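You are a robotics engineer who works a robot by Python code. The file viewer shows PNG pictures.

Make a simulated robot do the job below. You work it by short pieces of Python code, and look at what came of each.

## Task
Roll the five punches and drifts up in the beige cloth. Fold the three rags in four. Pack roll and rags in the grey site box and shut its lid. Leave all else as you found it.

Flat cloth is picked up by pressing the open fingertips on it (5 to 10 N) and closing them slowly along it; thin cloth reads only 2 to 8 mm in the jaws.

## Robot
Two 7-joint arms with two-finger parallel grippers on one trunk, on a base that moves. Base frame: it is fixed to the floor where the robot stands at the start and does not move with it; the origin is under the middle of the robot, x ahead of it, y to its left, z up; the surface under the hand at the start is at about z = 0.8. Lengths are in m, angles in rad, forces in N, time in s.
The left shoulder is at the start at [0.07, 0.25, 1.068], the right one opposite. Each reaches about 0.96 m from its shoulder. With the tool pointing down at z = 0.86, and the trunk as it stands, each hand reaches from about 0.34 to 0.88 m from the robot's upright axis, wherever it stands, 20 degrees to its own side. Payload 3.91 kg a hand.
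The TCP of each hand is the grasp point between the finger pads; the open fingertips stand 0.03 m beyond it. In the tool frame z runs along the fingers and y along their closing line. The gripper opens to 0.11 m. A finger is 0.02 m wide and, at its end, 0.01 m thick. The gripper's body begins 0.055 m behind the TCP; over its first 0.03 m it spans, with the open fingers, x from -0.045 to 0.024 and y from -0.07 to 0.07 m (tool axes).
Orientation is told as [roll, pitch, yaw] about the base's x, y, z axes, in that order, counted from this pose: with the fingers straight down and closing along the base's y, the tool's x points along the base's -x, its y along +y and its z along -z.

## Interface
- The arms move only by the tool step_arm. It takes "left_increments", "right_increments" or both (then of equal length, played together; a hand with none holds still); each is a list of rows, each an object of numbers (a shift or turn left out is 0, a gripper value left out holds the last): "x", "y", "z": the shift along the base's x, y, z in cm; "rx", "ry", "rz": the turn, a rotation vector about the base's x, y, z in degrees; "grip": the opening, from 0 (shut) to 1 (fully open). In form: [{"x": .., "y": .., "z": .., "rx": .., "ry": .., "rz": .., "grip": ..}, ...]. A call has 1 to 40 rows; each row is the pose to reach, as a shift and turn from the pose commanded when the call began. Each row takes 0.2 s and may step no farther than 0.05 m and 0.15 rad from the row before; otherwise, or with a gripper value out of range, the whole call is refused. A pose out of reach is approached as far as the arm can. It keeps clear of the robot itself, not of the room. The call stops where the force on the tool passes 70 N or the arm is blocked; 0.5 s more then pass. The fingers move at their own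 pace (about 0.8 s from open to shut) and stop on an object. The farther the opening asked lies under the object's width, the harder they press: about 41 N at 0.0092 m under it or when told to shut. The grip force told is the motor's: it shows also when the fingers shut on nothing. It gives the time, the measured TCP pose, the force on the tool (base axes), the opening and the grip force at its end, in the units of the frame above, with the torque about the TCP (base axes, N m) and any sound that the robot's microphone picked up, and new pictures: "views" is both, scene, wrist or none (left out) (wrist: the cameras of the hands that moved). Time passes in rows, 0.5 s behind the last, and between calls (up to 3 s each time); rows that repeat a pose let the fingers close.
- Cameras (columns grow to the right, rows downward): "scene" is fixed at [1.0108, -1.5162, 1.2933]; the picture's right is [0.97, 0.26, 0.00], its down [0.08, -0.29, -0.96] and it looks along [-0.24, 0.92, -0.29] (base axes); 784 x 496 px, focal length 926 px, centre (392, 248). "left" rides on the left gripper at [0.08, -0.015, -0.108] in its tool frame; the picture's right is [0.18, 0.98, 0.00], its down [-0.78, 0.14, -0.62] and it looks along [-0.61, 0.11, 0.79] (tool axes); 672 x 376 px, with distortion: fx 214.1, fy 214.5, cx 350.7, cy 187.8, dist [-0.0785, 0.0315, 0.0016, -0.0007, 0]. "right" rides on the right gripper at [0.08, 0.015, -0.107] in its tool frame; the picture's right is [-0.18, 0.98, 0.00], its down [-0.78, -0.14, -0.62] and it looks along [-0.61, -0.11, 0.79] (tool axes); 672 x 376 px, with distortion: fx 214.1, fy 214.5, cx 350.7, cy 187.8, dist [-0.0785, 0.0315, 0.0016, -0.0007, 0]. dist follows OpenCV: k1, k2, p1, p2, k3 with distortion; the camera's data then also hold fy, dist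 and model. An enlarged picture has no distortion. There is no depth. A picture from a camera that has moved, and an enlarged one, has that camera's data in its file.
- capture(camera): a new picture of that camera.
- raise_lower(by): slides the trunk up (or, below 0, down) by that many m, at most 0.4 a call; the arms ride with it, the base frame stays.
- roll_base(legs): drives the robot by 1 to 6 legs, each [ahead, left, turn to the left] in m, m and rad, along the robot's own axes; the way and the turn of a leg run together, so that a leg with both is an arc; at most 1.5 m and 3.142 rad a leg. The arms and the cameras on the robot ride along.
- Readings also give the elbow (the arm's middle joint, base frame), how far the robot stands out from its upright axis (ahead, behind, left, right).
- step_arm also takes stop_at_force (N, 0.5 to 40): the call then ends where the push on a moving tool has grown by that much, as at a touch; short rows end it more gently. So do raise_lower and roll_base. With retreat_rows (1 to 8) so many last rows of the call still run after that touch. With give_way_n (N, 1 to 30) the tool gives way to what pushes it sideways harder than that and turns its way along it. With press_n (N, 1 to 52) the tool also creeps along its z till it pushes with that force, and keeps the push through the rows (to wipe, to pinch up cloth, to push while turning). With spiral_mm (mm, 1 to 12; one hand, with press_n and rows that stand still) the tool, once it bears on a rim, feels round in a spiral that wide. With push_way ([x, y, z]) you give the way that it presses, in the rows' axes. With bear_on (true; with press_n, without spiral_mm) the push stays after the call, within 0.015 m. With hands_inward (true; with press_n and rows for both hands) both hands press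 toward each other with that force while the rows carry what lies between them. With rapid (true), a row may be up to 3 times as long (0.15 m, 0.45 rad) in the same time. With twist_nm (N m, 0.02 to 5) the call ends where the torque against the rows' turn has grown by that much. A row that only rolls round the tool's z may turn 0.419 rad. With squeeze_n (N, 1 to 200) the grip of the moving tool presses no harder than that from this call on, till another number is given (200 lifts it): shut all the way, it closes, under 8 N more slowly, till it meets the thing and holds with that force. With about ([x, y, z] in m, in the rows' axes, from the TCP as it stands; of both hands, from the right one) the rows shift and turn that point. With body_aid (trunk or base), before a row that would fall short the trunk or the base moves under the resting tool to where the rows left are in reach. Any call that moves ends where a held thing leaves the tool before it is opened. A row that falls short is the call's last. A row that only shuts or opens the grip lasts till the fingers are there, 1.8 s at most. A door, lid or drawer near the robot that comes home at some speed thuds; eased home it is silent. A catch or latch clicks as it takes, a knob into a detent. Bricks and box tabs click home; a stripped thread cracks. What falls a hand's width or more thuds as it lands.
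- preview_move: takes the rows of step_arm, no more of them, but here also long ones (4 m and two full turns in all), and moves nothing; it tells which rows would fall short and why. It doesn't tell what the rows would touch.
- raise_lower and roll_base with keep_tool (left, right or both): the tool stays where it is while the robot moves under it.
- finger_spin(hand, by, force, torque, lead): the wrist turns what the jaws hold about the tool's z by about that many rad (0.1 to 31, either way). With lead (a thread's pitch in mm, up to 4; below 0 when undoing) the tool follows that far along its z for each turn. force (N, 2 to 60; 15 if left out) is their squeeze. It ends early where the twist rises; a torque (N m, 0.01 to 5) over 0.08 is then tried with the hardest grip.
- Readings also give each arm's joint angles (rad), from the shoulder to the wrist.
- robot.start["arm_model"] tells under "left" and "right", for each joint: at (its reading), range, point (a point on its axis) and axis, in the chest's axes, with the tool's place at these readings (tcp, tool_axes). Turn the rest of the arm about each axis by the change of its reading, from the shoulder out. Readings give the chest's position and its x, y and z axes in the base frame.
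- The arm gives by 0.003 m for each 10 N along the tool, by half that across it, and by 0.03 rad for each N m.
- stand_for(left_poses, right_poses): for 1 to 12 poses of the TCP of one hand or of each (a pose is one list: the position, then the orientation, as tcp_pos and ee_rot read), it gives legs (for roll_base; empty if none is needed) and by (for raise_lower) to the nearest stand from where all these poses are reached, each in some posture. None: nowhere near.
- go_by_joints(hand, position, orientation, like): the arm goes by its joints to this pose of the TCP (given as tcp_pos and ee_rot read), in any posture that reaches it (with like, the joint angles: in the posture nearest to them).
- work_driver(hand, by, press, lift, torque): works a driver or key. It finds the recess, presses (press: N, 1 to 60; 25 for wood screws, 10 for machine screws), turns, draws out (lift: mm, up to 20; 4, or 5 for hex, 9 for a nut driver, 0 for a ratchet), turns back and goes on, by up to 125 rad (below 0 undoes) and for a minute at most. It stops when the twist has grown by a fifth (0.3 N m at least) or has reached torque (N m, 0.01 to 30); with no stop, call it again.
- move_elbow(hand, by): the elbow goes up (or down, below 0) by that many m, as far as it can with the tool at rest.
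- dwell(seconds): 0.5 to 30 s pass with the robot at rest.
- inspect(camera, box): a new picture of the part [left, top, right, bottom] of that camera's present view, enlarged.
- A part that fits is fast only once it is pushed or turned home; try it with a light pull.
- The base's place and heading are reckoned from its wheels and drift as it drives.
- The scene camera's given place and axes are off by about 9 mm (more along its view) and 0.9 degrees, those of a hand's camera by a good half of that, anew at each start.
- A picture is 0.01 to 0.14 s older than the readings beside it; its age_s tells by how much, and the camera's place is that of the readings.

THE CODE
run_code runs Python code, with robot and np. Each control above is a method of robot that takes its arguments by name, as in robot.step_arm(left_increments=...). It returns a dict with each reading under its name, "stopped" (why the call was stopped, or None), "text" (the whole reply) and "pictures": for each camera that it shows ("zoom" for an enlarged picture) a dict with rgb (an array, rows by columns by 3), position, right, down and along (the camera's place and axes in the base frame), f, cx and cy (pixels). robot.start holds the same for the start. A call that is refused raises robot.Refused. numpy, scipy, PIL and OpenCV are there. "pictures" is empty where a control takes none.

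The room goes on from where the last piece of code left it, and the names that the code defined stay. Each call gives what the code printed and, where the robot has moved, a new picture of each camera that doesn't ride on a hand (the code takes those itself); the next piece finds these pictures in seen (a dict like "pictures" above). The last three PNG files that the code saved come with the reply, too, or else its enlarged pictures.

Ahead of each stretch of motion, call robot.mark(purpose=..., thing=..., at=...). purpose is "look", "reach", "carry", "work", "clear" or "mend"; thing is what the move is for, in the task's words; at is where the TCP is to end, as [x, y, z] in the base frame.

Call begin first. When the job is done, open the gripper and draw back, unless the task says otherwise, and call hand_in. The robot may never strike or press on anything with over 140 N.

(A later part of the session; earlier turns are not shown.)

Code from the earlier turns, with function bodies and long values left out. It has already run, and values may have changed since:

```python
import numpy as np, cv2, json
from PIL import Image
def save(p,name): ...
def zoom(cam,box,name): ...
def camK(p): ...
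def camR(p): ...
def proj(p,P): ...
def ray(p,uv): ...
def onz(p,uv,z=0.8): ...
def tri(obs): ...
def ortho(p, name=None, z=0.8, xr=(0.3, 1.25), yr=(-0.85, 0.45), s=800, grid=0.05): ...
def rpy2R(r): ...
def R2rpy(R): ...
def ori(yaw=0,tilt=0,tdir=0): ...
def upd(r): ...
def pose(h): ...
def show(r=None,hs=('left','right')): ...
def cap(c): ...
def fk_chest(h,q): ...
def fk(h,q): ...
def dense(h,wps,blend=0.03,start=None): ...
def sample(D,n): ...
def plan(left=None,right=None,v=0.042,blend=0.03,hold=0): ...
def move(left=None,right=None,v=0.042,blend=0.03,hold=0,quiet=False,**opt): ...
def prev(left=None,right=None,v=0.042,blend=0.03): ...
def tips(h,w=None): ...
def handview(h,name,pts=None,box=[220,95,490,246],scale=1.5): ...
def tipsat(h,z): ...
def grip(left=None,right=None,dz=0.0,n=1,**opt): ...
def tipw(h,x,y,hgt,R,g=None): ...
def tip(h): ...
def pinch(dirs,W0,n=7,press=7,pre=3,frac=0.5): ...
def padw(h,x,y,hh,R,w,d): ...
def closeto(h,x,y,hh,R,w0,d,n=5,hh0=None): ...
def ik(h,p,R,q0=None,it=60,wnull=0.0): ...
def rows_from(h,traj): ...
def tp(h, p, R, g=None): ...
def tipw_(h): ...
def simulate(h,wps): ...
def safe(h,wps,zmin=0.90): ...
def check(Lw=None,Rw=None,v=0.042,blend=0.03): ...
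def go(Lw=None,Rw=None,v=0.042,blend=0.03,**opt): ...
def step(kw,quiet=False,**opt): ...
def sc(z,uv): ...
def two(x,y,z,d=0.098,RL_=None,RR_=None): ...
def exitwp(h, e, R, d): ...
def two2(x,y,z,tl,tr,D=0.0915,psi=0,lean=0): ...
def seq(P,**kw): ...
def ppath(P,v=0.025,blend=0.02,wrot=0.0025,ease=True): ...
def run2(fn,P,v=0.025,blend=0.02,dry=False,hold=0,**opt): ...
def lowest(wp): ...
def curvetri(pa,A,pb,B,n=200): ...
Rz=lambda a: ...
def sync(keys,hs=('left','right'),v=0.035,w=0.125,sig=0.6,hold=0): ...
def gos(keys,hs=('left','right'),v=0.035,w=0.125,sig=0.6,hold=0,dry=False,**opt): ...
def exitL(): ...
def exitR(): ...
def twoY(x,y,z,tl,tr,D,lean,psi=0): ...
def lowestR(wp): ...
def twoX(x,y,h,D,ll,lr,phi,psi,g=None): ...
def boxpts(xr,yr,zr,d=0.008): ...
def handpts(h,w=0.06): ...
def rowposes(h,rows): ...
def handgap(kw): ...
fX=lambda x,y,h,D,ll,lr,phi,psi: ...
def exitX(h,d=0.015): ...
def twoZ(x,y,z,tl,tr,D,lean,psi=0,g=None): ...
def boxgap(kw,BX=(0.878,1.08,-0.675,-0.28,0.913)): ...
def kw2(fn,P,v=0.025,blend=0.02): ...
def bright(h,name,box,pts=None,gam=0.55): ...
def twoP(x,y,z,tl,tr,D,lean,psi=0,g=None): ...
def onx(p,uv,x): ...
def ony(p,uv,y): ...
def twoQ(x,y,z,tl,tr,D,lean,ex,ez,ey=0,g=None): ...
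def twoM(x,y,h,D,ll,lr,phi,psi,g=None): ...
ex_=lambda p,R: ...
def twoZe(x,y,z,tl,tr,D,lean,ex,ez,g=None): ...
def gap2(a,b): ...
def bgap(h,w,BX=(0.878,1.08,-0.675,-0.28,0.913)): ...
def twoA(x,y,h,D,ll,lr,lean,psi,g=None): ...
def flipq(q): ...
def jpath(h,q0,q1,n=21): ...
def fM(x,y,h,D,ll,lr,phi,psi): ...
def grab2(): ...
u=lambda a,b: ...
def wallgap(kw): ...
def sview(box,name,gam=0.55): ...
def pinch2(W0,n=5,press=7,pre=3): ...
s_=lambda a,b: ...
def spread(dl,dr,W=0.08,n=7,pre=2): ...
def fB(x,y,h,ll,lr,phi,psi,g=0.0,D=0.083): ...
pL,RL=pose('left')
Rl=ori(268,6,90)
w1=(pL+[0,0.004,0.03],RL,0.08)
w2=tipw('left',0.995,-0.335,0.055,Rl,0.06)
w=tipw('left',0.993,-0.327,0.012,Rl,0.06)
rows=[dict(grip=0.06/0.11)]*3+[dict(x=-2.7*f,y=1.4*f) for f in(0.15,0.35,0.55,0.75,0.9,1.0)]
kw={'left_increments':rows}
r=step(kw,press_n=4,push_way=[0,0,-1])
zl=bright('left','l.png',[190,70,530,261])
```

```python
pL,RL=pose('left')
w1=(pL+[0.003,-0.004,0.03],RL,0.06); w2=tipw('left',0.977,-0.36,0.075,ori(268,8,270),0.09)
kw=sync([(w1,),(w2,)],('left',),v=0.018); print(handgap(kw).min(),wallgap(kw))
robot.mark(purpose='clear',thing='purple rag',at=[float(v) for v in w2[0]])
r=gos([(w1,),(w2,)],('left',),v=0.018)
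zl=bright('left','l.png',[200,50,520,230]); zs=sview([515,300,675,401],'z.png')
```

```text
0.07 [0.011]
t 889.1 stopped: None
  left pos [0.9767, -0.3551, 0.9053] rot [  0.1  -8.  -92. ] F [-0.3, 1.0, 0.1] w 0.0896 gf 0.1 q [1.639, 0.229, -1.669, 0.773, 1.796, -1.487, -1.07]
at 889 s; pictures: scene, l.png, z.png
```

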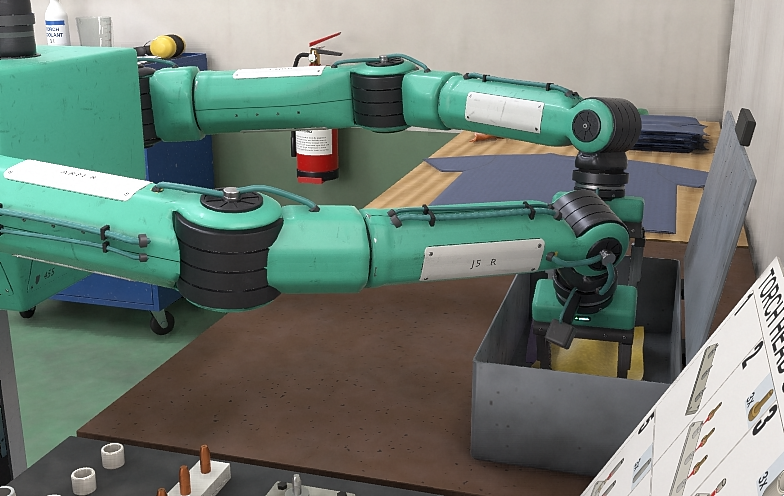

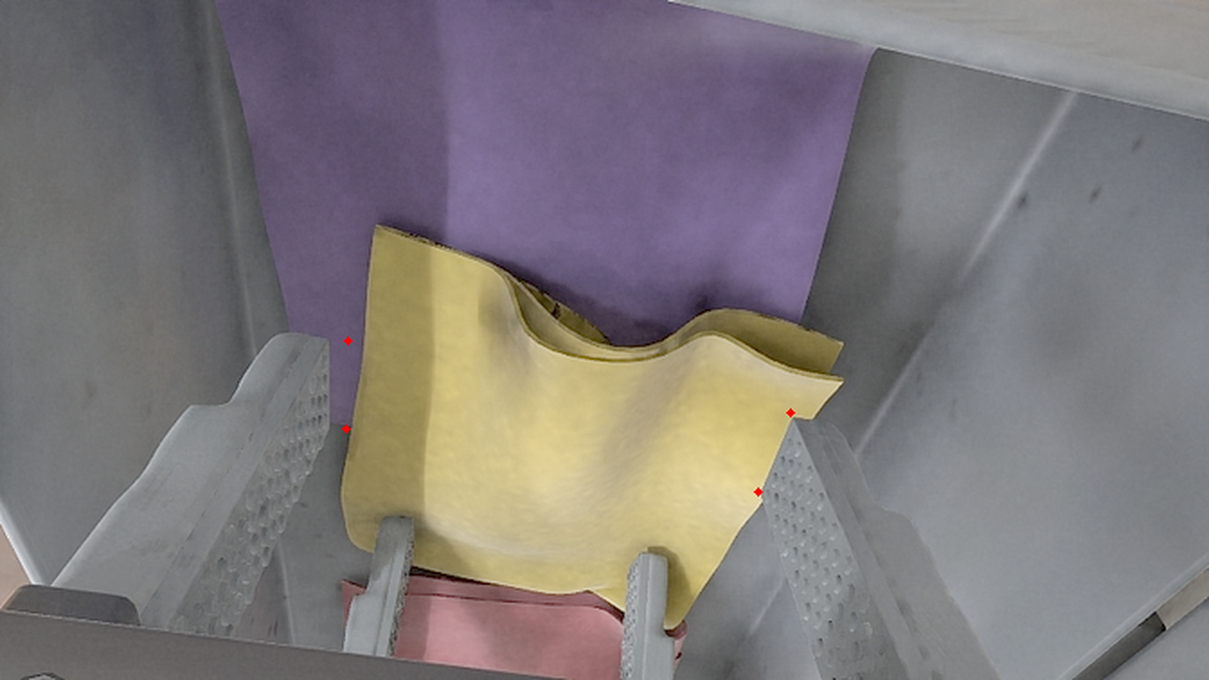

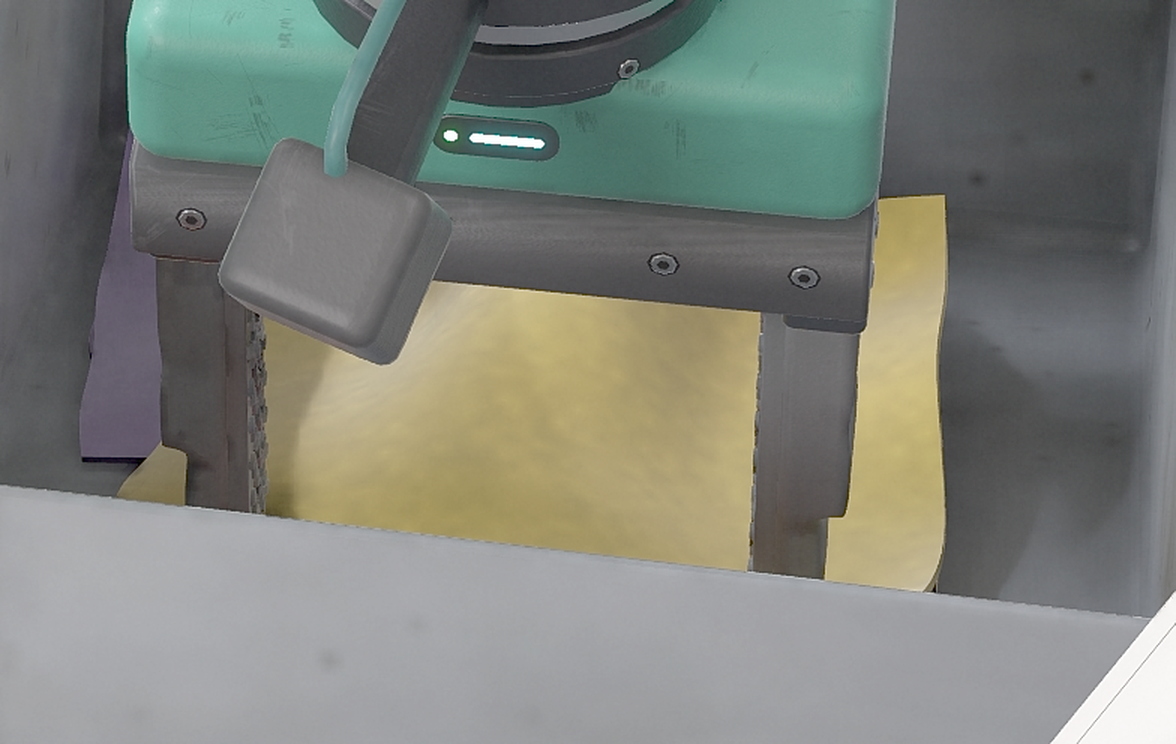

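```python
print('yellow',onz(zl,[u(378,225),u(843,343),u(843,380),u(720,310),u(560,305),u(345,520)],0.82).round(3).tolist())
print('purple',onz(zl,[u(218,0),u(875,50),u(330,424),u(803,322)],0.813).round(3).tolist())
zl2=bright('left','l.png',[290,98,430,177],gam=0.45)
```

```text
yellow [[0.928, -0.351, 0.82], [1.051, -0.365, 0.82], [1.056, -0.376, 0.82], [1.016, -0.36, 0.82], [0.974, -0.365, 0.82], [0.913, -0.458, 0.82]]
purple [[0.895, -0.31, 0.813], [1.033, -0.299, 0.813], [0.909, -0.422, 0.813], [1.041, -0.364, 0.813]]
at 889 s; pictures: l.png
```

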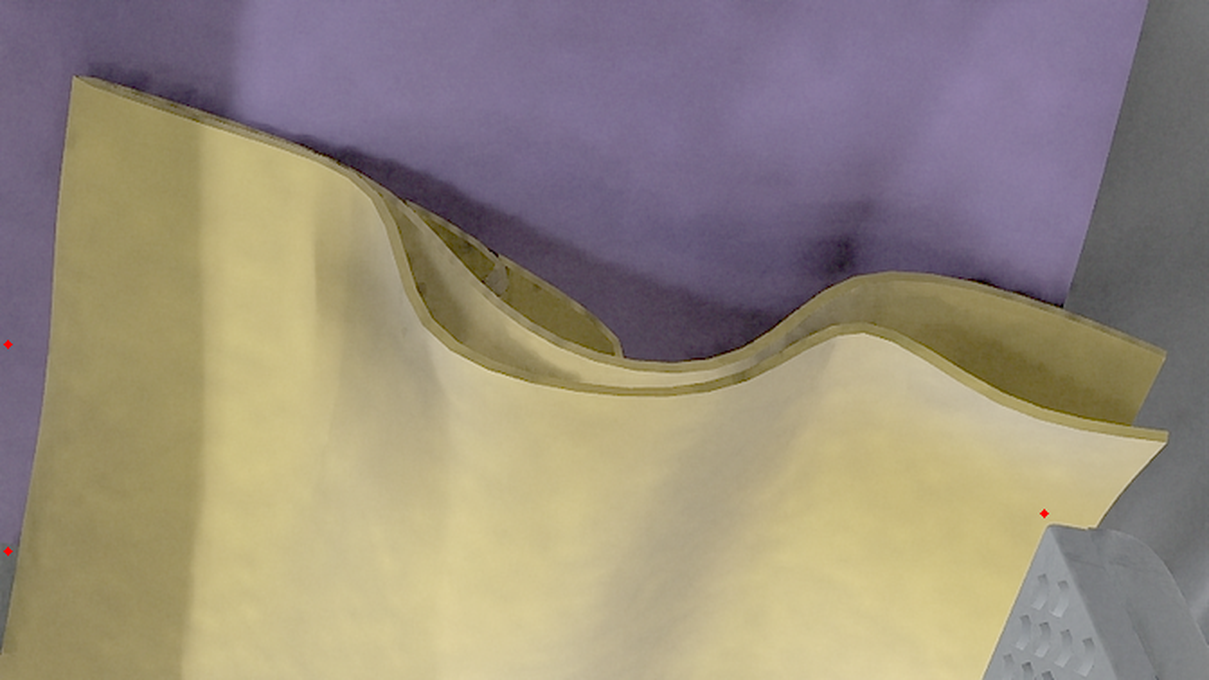

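```python
pR,RR=pose('right')
Rr=ori(88,2,90)
w1=(pR+[0,0.0,0.035],RR,0.078); w2=tipw('right',0.976,-0.53,0.07,ori(88,12,90),0.07); w3=tipw('right',0.977,-0.603,0.06,Rr,0.065)
kw=sync([(w1,),(w2,),(w3,)],('right',),v=0.022); print(handgap(kw).min(),wallgap(kw),np.round(np.degrees(R2rpy(Rr)),1))
robot.mark(purpose='mend',thing='pink rag',at=[0.977,-0.603,0.84])
r=gos([(w1,),(w2,),(w3,)],('right',),v=0.022)
zl=bright('left','l.png',[220,100,500,257]); zr=bright('right','r.png',[190,60,530,251]); zs=sview([515,300,675,401],'z.png')
```

```text
0.062 [0.025] [ 0.1 -2.  88. ]
t 891.6 stopped: None
  right pos [0.9769, -0.6034, 0.8871] rot [ 0.2 -1.7 88. ] F [-0.5, 0.3, -0.4] w 0.0654 gf 0.0 q [1.599, 0.204, -1.614, 0.763, 1.641, -1.546, -0.979]
at 892 s; pictures: scene, l.png, r.png, z.png
```

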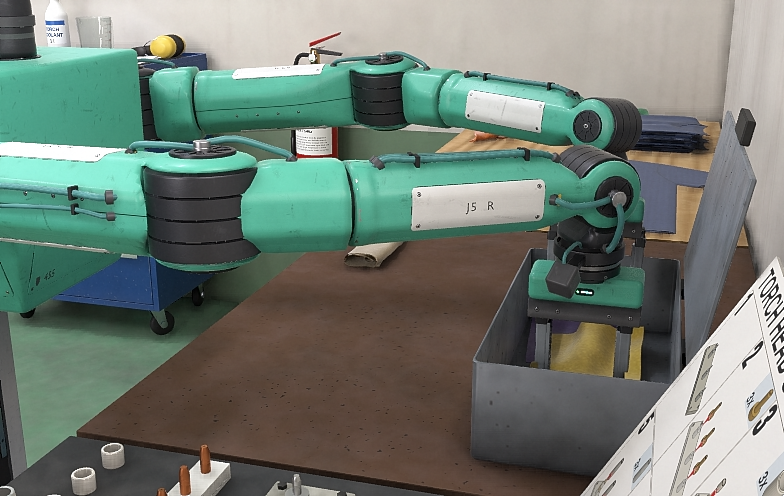

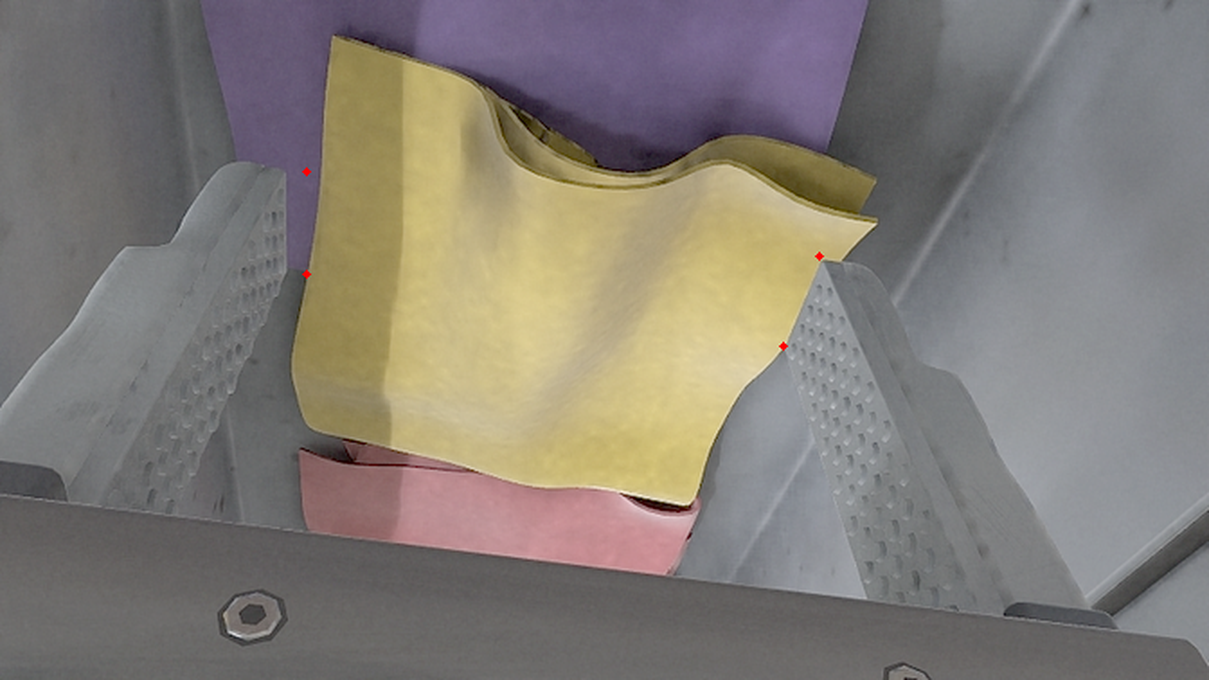

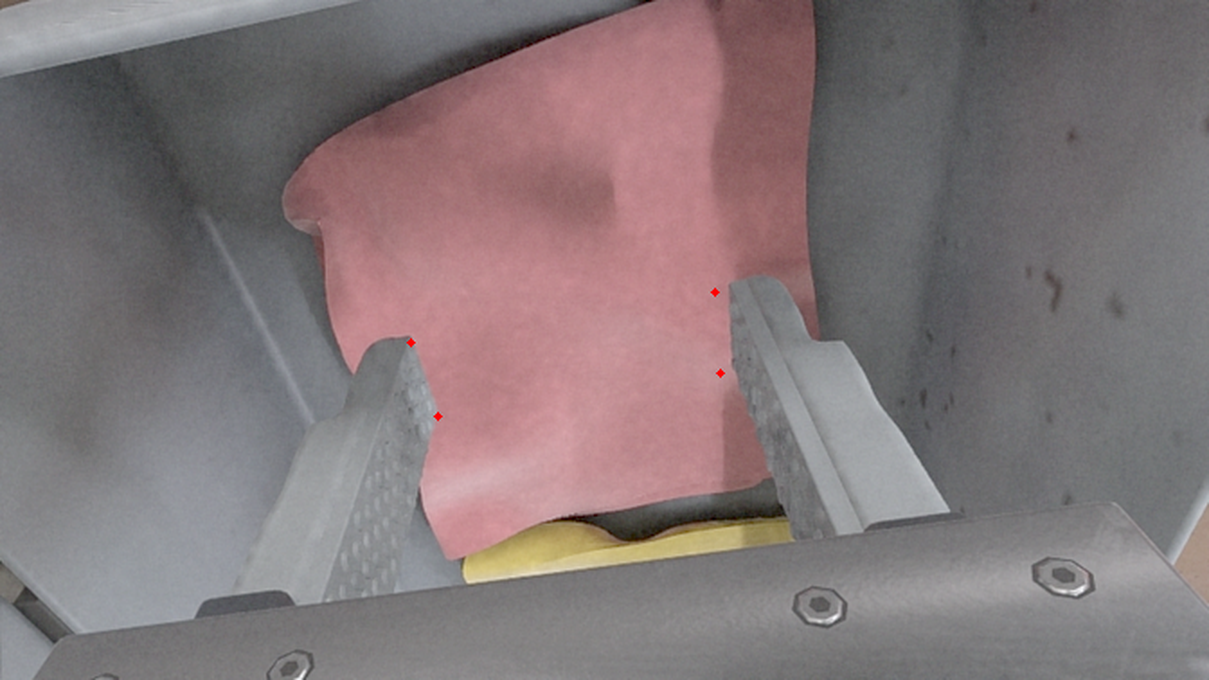

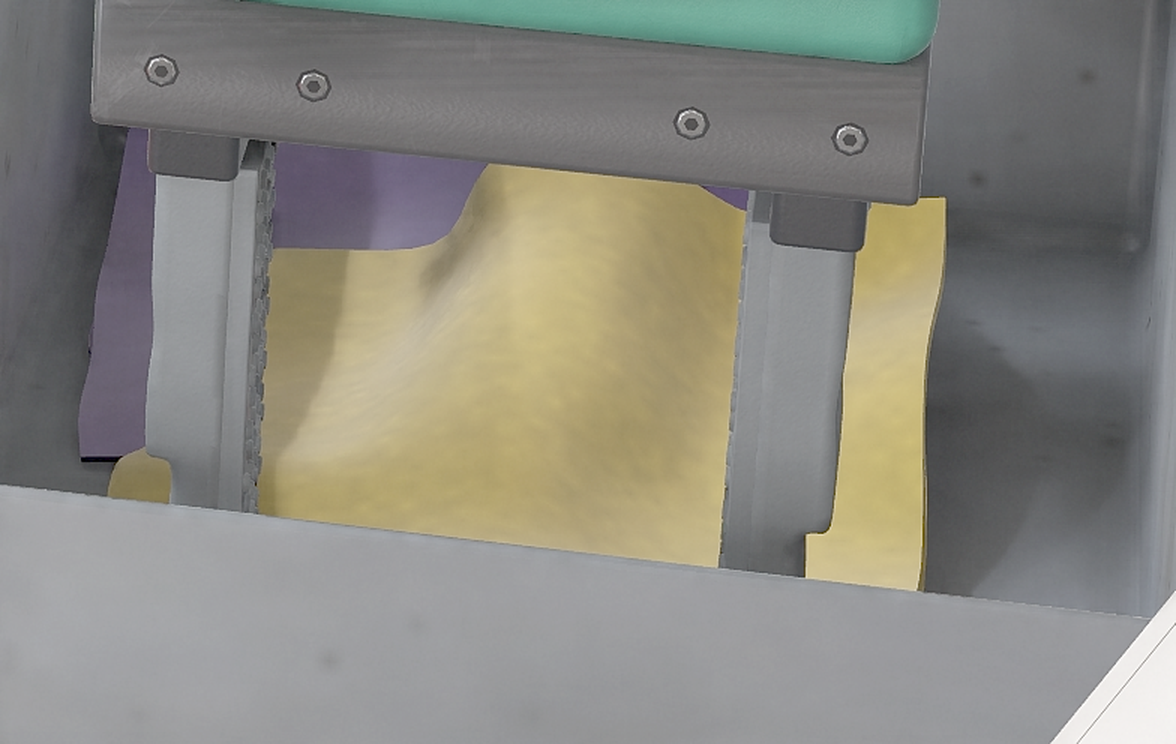

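```python
print('pink spine',onz(zr,[u(300,165),u(480,65),u(660,2),u(448,558),u(760,485)],0.825).round(3).tolist())
w=tipw('right',0.977,-0.603,0.013,Rr,0.065)
r=gos([(w,)],('right',),v=0.015)
rows=[dict(grip=0.065/0.11)]*3+[dict(x=-0.2*f,y=-2.7*f) for f in(0.15,0.35,0.55,0.75,0.9,1.0)]
kw={'right_increments':rows}; print(wallgap(kw))
r=step(kw,press_n=4,push_way=[0,0,-1])
print(r['right_moment'])
zl=bright('left','l.png',[220,100,500,257])
```

```text
pink spine [[1.029, -0.646, 0.825], [0.984, -0.656, 0.825], [0.945, -0.66, 0.825], [1.038, -0.514, 0.825], [0.932, -0.524, 0.825]]
t 892.9 stopped: None
  right pos [0.9772, -0.6042, 0.8415] rot [ 0.2 -1.7 88. ] F [-0.1, 0.5, -0.1] w 0.0654 gf 0.0 q [1.534, 0.199, -1.613, 0.75, 1.606, -1.494, -0.986]
[0.016]
t 895.0 stopped: None
  right pos [0.9751, -0.6311, 0.8371] rot [ 0.2 -1.8 88. ] F [0.0, 1.9, 4.2] w 0.0654 gf 0.1 q [1.524, 0.255, -1.602, 0.791, 1.593, -1.491, -1.002]
[-0.06, 0.0, -0.02]
at 895 s; pictures: scene, l.png
```

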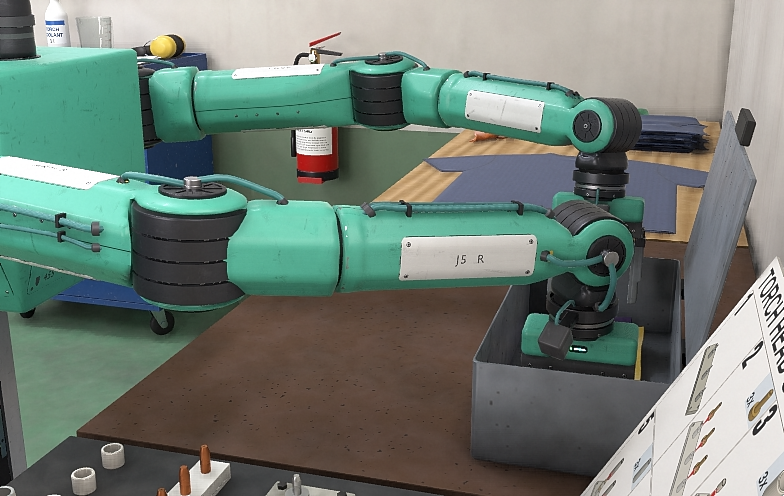

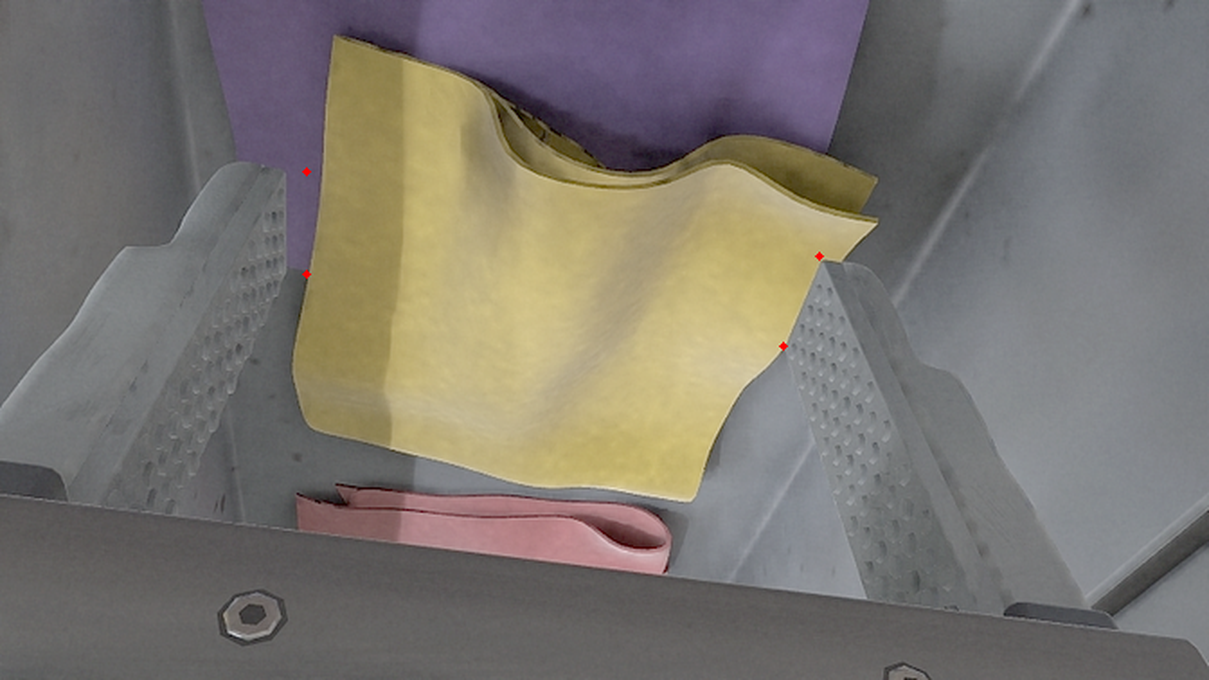

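```python
print('pink edge',onz(zl,[u(298,493),u(338,485),u(500,495),u(645,507)],0.81).round(3).tolist())
pR,RR=pose('right'); pL,RL=pose('left')
Rr=ori(88,3,90)
b1=(pR+[0,0.003,0.045],RR,0.065); b2=tipw('right',0.977,-0.55,0.07,Rr,0.08); b3=tipw('right',0.977,-0.468,0.055,Rr,0.08); b4=tipw('right',0.977,-0.468,0.014,Rr,0.08)
Rl=ori(268,3,90)
a1=(pL,RL,0.06); a2=tipw('left',0.972,-0.335,0.065,ori(268,0,0),0.06); a3=tipw('left',0.97,-0.322,0.045,Rl,0.06); a4=tipw('left',0.97,-0.322,0.011,Rl,0.06)
K=[(a1,b1),(a2,b2),(a3,b3),(a4,b4)]
kw=sync(K,v=0.022); print(handgap(kw).min(),wallgap(kw))
robot.mark(purpose='mend',thing='yellow rag',at=[float(v) for v in b4[0]])
r=gos(K,v=0.022)
zr=bright('right','r.png',[190,60,530,251]); zs=sview([515,300,675,401],'z.png')
```

```text
pink edge [[0.904, -0.529, 0.81], [0.919, -0.522, 0.81], [0.976, -0.518, 0.81], [1.028, -0.516, 0.81]]
0.036 [0.015, 0.017]
t 898.8 stopped: None
  left pos [0.9698, -0.3243, 0.843] rot [ -0.1   3.  -91.9] F [0.1, 0.6, 0.9] w 0.0595 gf 0.1 q [1.604, 0.234, -1.791, 0.82, 1.695, -1.463, -1.028]
  right pos [0.9767, -0.4705, 0.8397] rot [ 0.  -3.4 88. ] F [-0.1, 0.3, 0.0] w 0.0803 gf 0.1 q [1.506, -0.124, -1.532, 0.424, 1.548, -1.494, -0.991]
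at 899 s; pictures: scene, r.png, z.png
```

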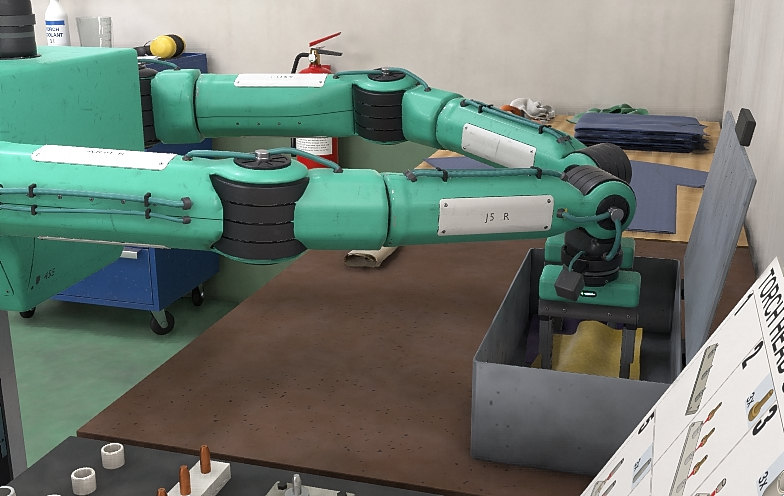

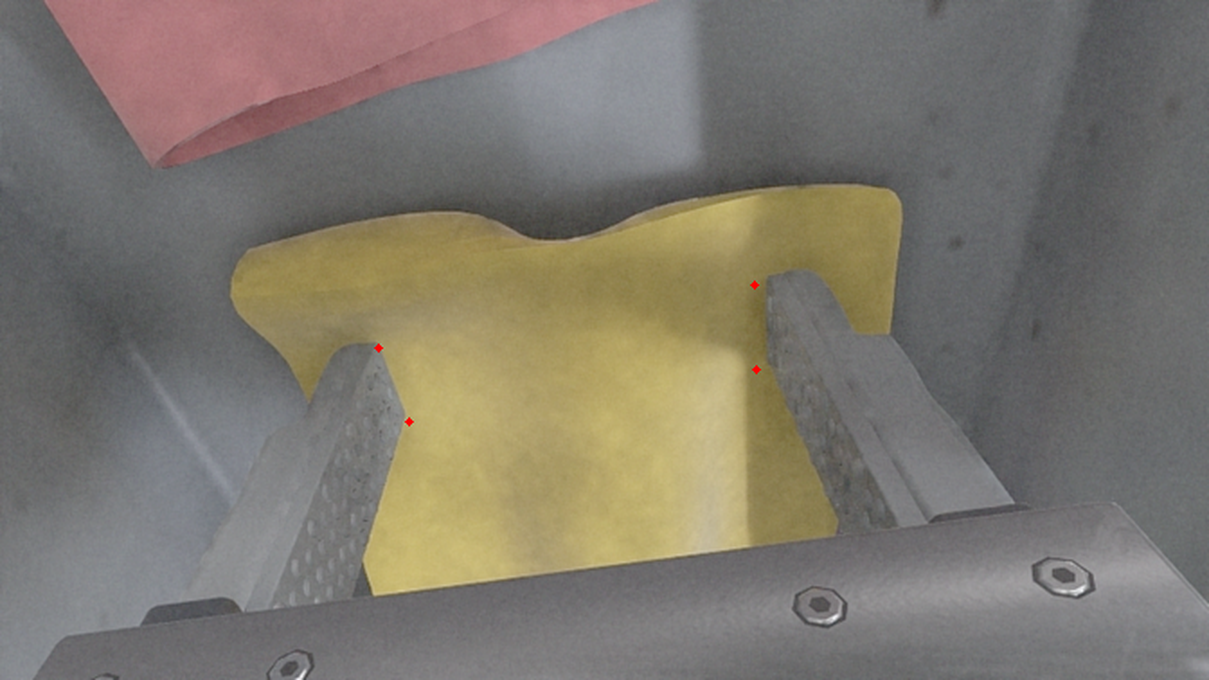

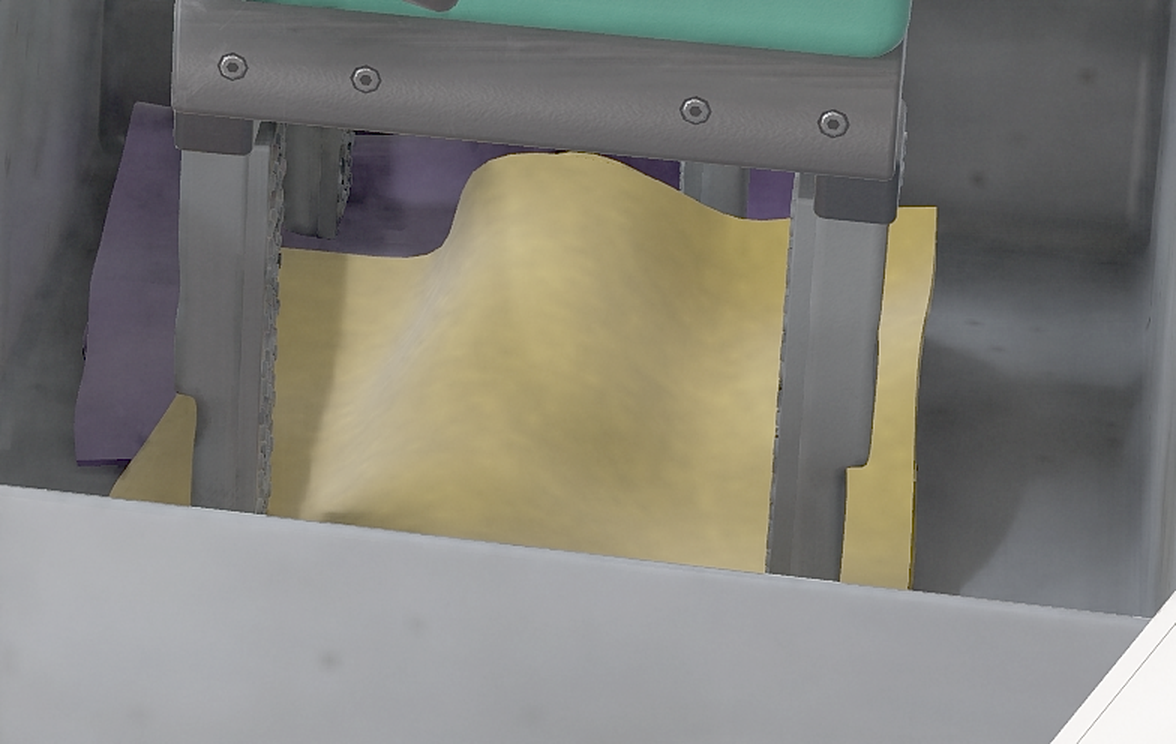

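```python
A=onz(zr,[u(250,250),u(450,211),u(830,184)],0.813); B=onz(zr,[u(165,167),u(450,68),u(640,3)],0.809); print(A.round(3).tolist(),B.round(3).tolist())
d=float(np.clip(A[1,1]-B[1,1]+0.003,0.02,0.04)); print(d)
fr=(0.12,0.3,0.5,0.7,0.87,1.0)
kw={'right_increments':[dict(grip=0.08/0.11)]*3+[dict(y=-d*100*f,grip=(0.08+0.008*min(1,2*f))/0.11) for f in fr],'left_increments':[dict(grip=0.06/0.11)]*9}
r=step(kw,press_n=4.5,push_way=[0,0,-1])
zr=bright('right','r.png',[190,60,530,251]); zs=sview([515,300,675,401],'z.png')
```

```text
[[1.03, -0.508, 0.813], [0.991, -0.507, 0.813], [0.923, -0.497, 0.813]] [[1.04, -0.525, 0.809], [0.984, -0.529, 0.809], [0.952, -0.531, 0.809]]
0.024871942349957706
t 900.9 stopped: None
  right pos [0.9763, -0.4935, 0.8371] rot [-0.1 -3.2 88.2] F [0.2, 1.5, 4.1] w 0.0883 gf 0.1 q [1.497, -0.051, -1.524, 0.518, 1.534, -1.496, -0.976]
  left pos [0.9698, -0.3242, 0.8416] rot [ -0.3   2.9 -92. ] F [0.3, 1.0, 4.6] w 0.0595 gf 0.0 q [1.599, 0.23, -1.789, 0.81, 1.693, -1.463, -1.033]
at 901 s; pictures: scene, r.png, z.png
```

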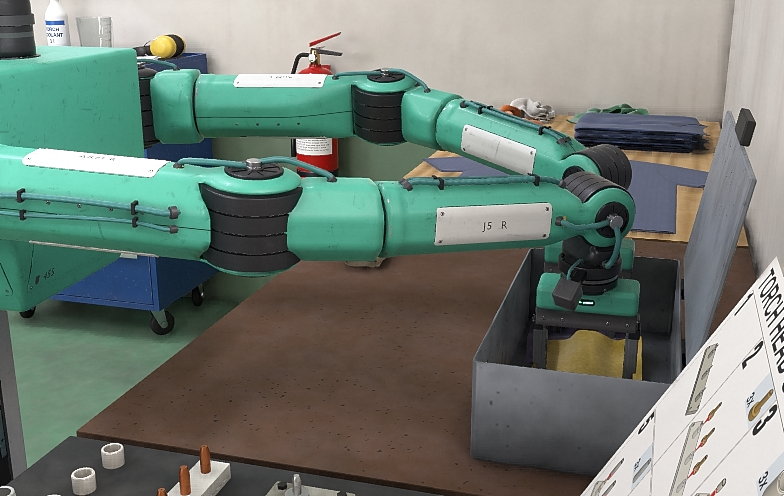

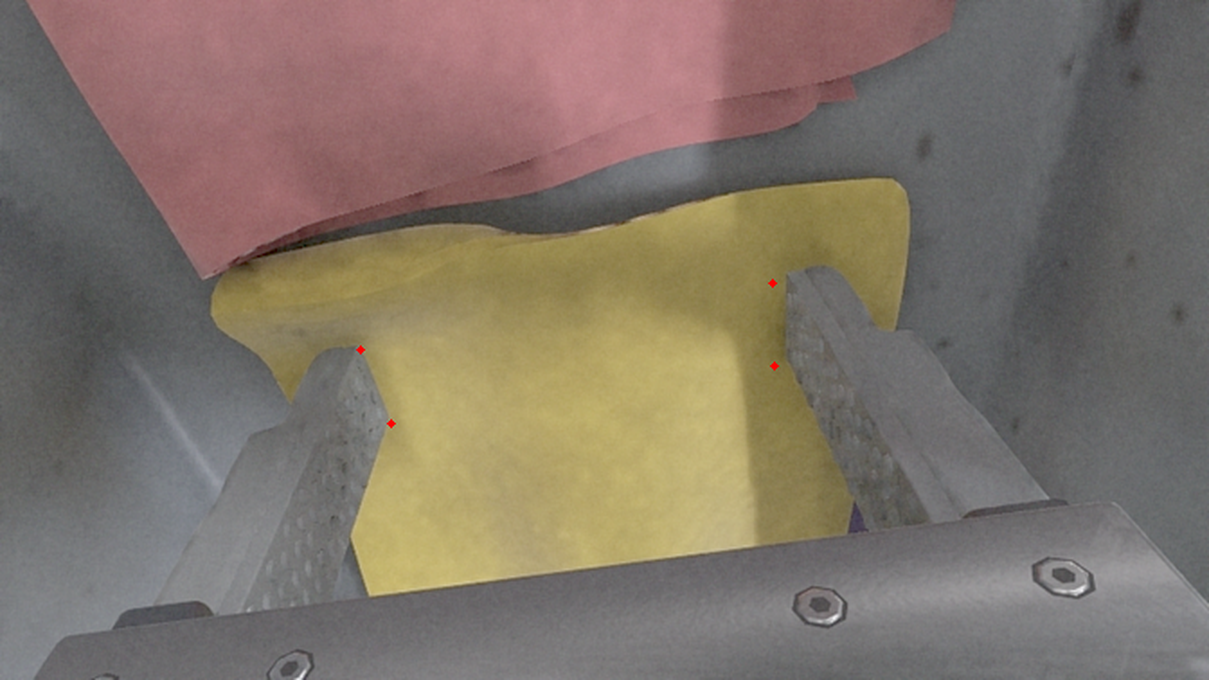

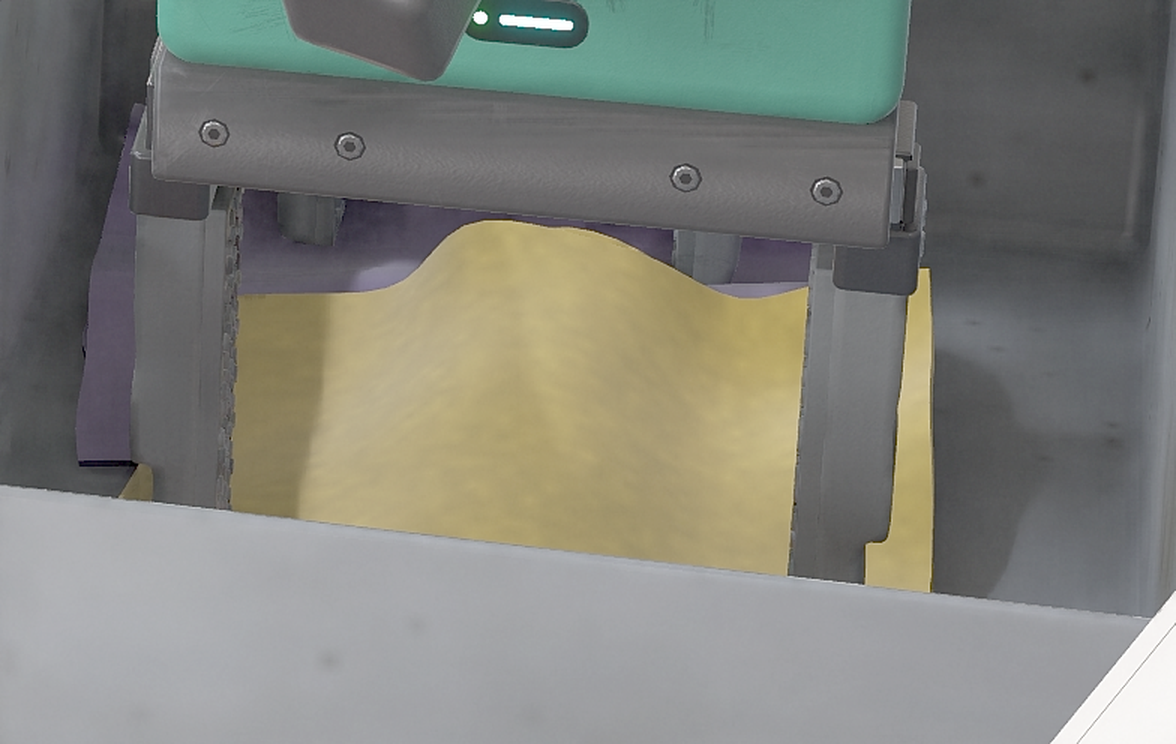

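```python
pR,RR=pose('right'); pL,RL=pose('left')
a1=(pL+[0,-0.002,0.035],RL,0.06); b1=(pR+[0,0,0.035],RR,0.088)
a2=tipw('left',0.977,-0.385,0.07,ori(268,12,270),0.075); b2=tipw('right',0.975,-0.54,0.10,ori(88,8,90),0.088)
K=[(a1,b1),(a2,b2)]
kw=sync(K,v=0.022); print(handgap(kw).min(),wallgap(kw))
robot.mark(purpose='clear',thing='yellow rag',at=[float(v) for v in a2[0]])
r=gos(K,v=0.022)
zl=bright('left','l.png',[220,60,500,217]); zr=bright('right','r.png',[190,60,530,251]); zs=sview([515,300,675,401],'z.png')
```

```text
0.059 [0.015, 0.027]
t 903.5 stopped: None
  left pos [0.9778, -0.3785, 0.8996] rot [  0.7 -11.9 -92.1] F [-0.4, 0.8, 0.2] w 0.0747 gf 0.0 q [1.621, 0.213, -1.648, 0.77, 1.826, -1.443, -1.065]
  right pos [0.9752, -0.5448, 0.9253] rot [ 0.5 -7.8 88. ] F [-0.1, 0.7, -0.4] w 0.0883 gf 0.0 q [1.588, 0.122, -1.44, 0.705, 1.593, -1.593, -0.949]
at 904 s; pictures: scene, l.png, r.png, z.png
```

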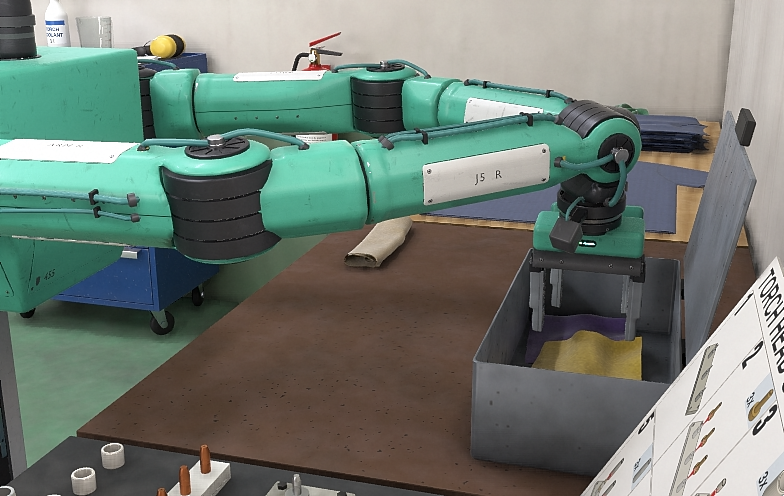

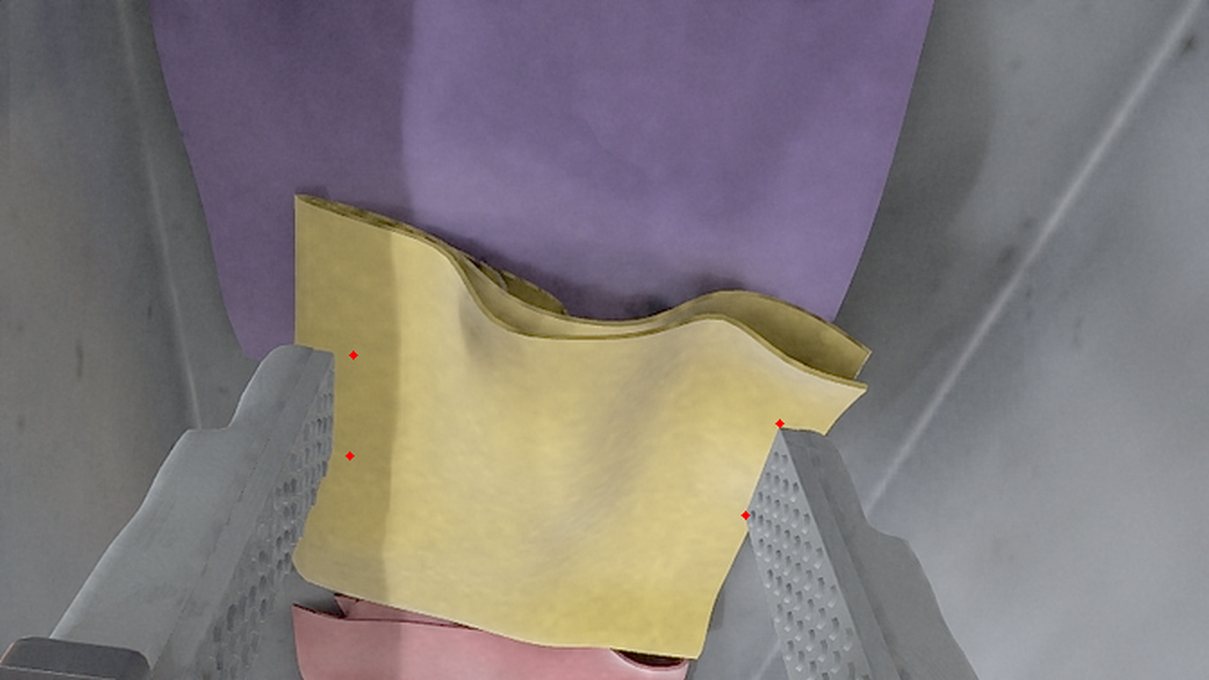

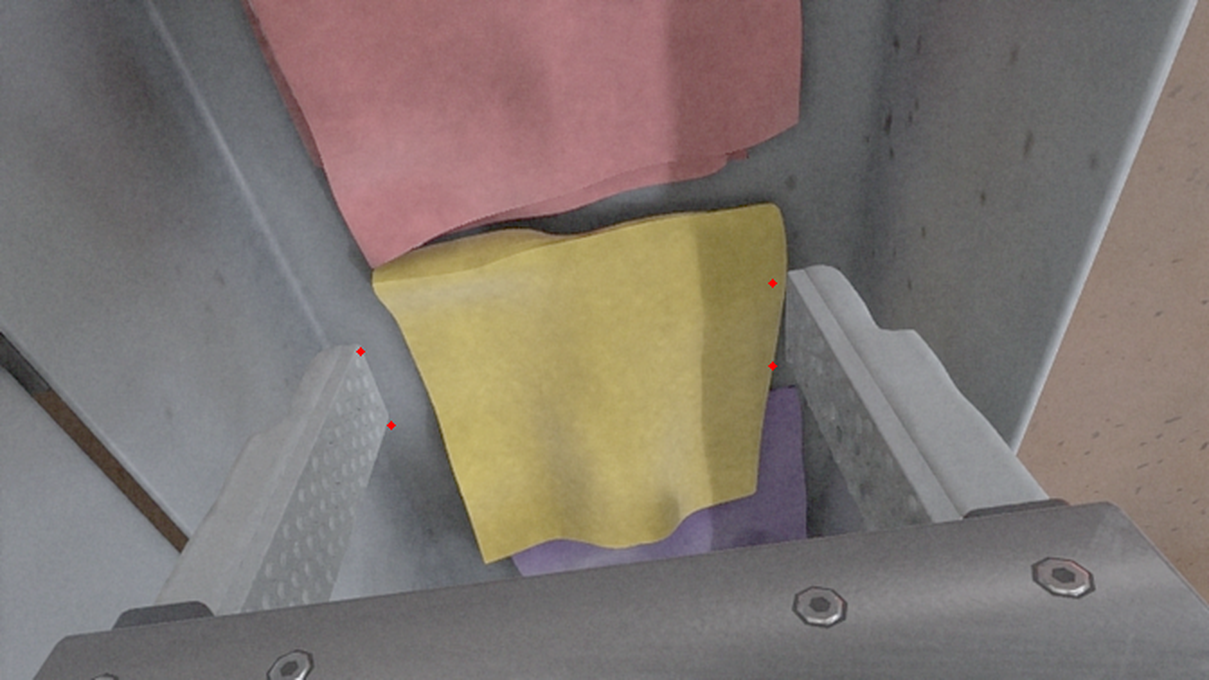

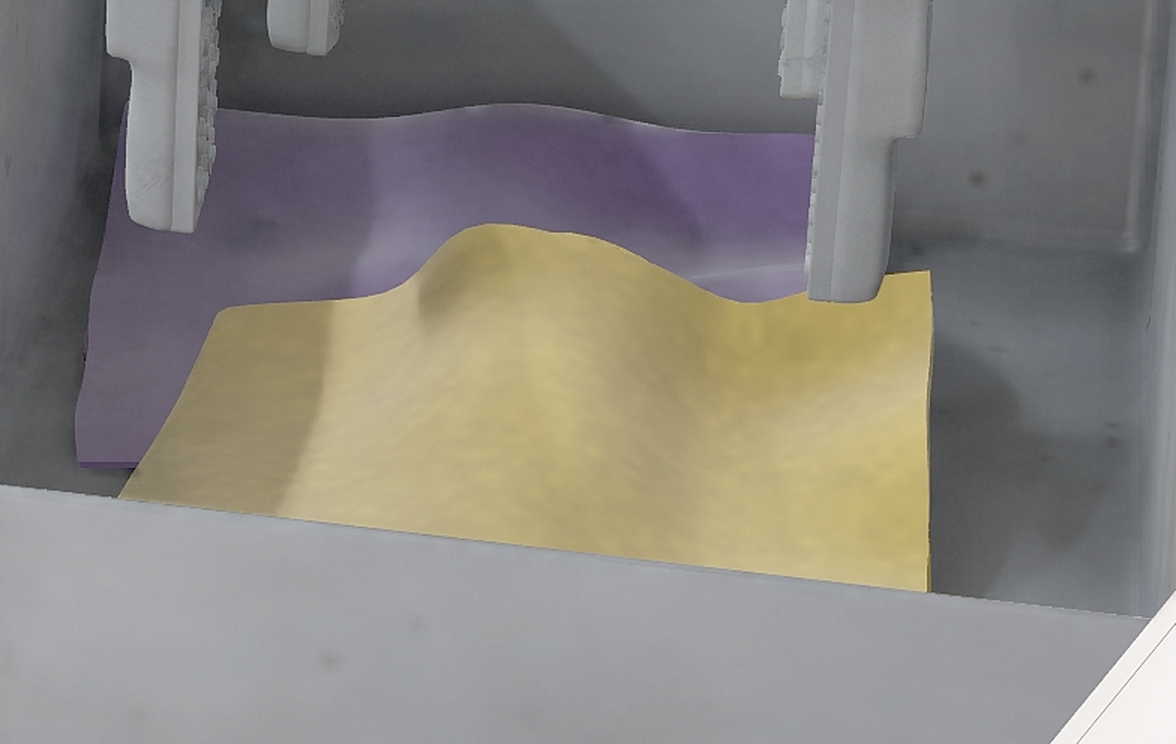

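```python
print('yellow',onz(zl,[u(296,195),u(870,352),u(865,388),u(700,657),u(300,570)],0.818).round(3).tolist())
print('yellow R',onz(zr,[u(755,492),u(485,562),u(375,280),u(778,205)],0.818).round(3).tolist())
zl2=bright('left','l.png',[280,85,430,169],gam=0.45)
pl=cap('left'); pr=cap('right')
Image.fromarray((255*(np.vstack([pl['rgb'],pr['rgb']])/255.)**0.6).astype(np.uint8)).resize((1210,1354),Image.LANCZOS).save('h.png')
```

```text
yellow [[0.921, -0.375, 0.818], [1.05, -0.393, 0.818], [1.053, -0.404, 0.818], [1.044, -0.524, 0.818], [0.911, -0.499, 0.818]]
yellow R [[0.923, -0.392, 0.818], [1.049, -0.373, 0.818], [1.039, -0.526, 0.818], [0.912, -0.523, 0.818]]
at 904 s; pictures: l.png, h.png
```

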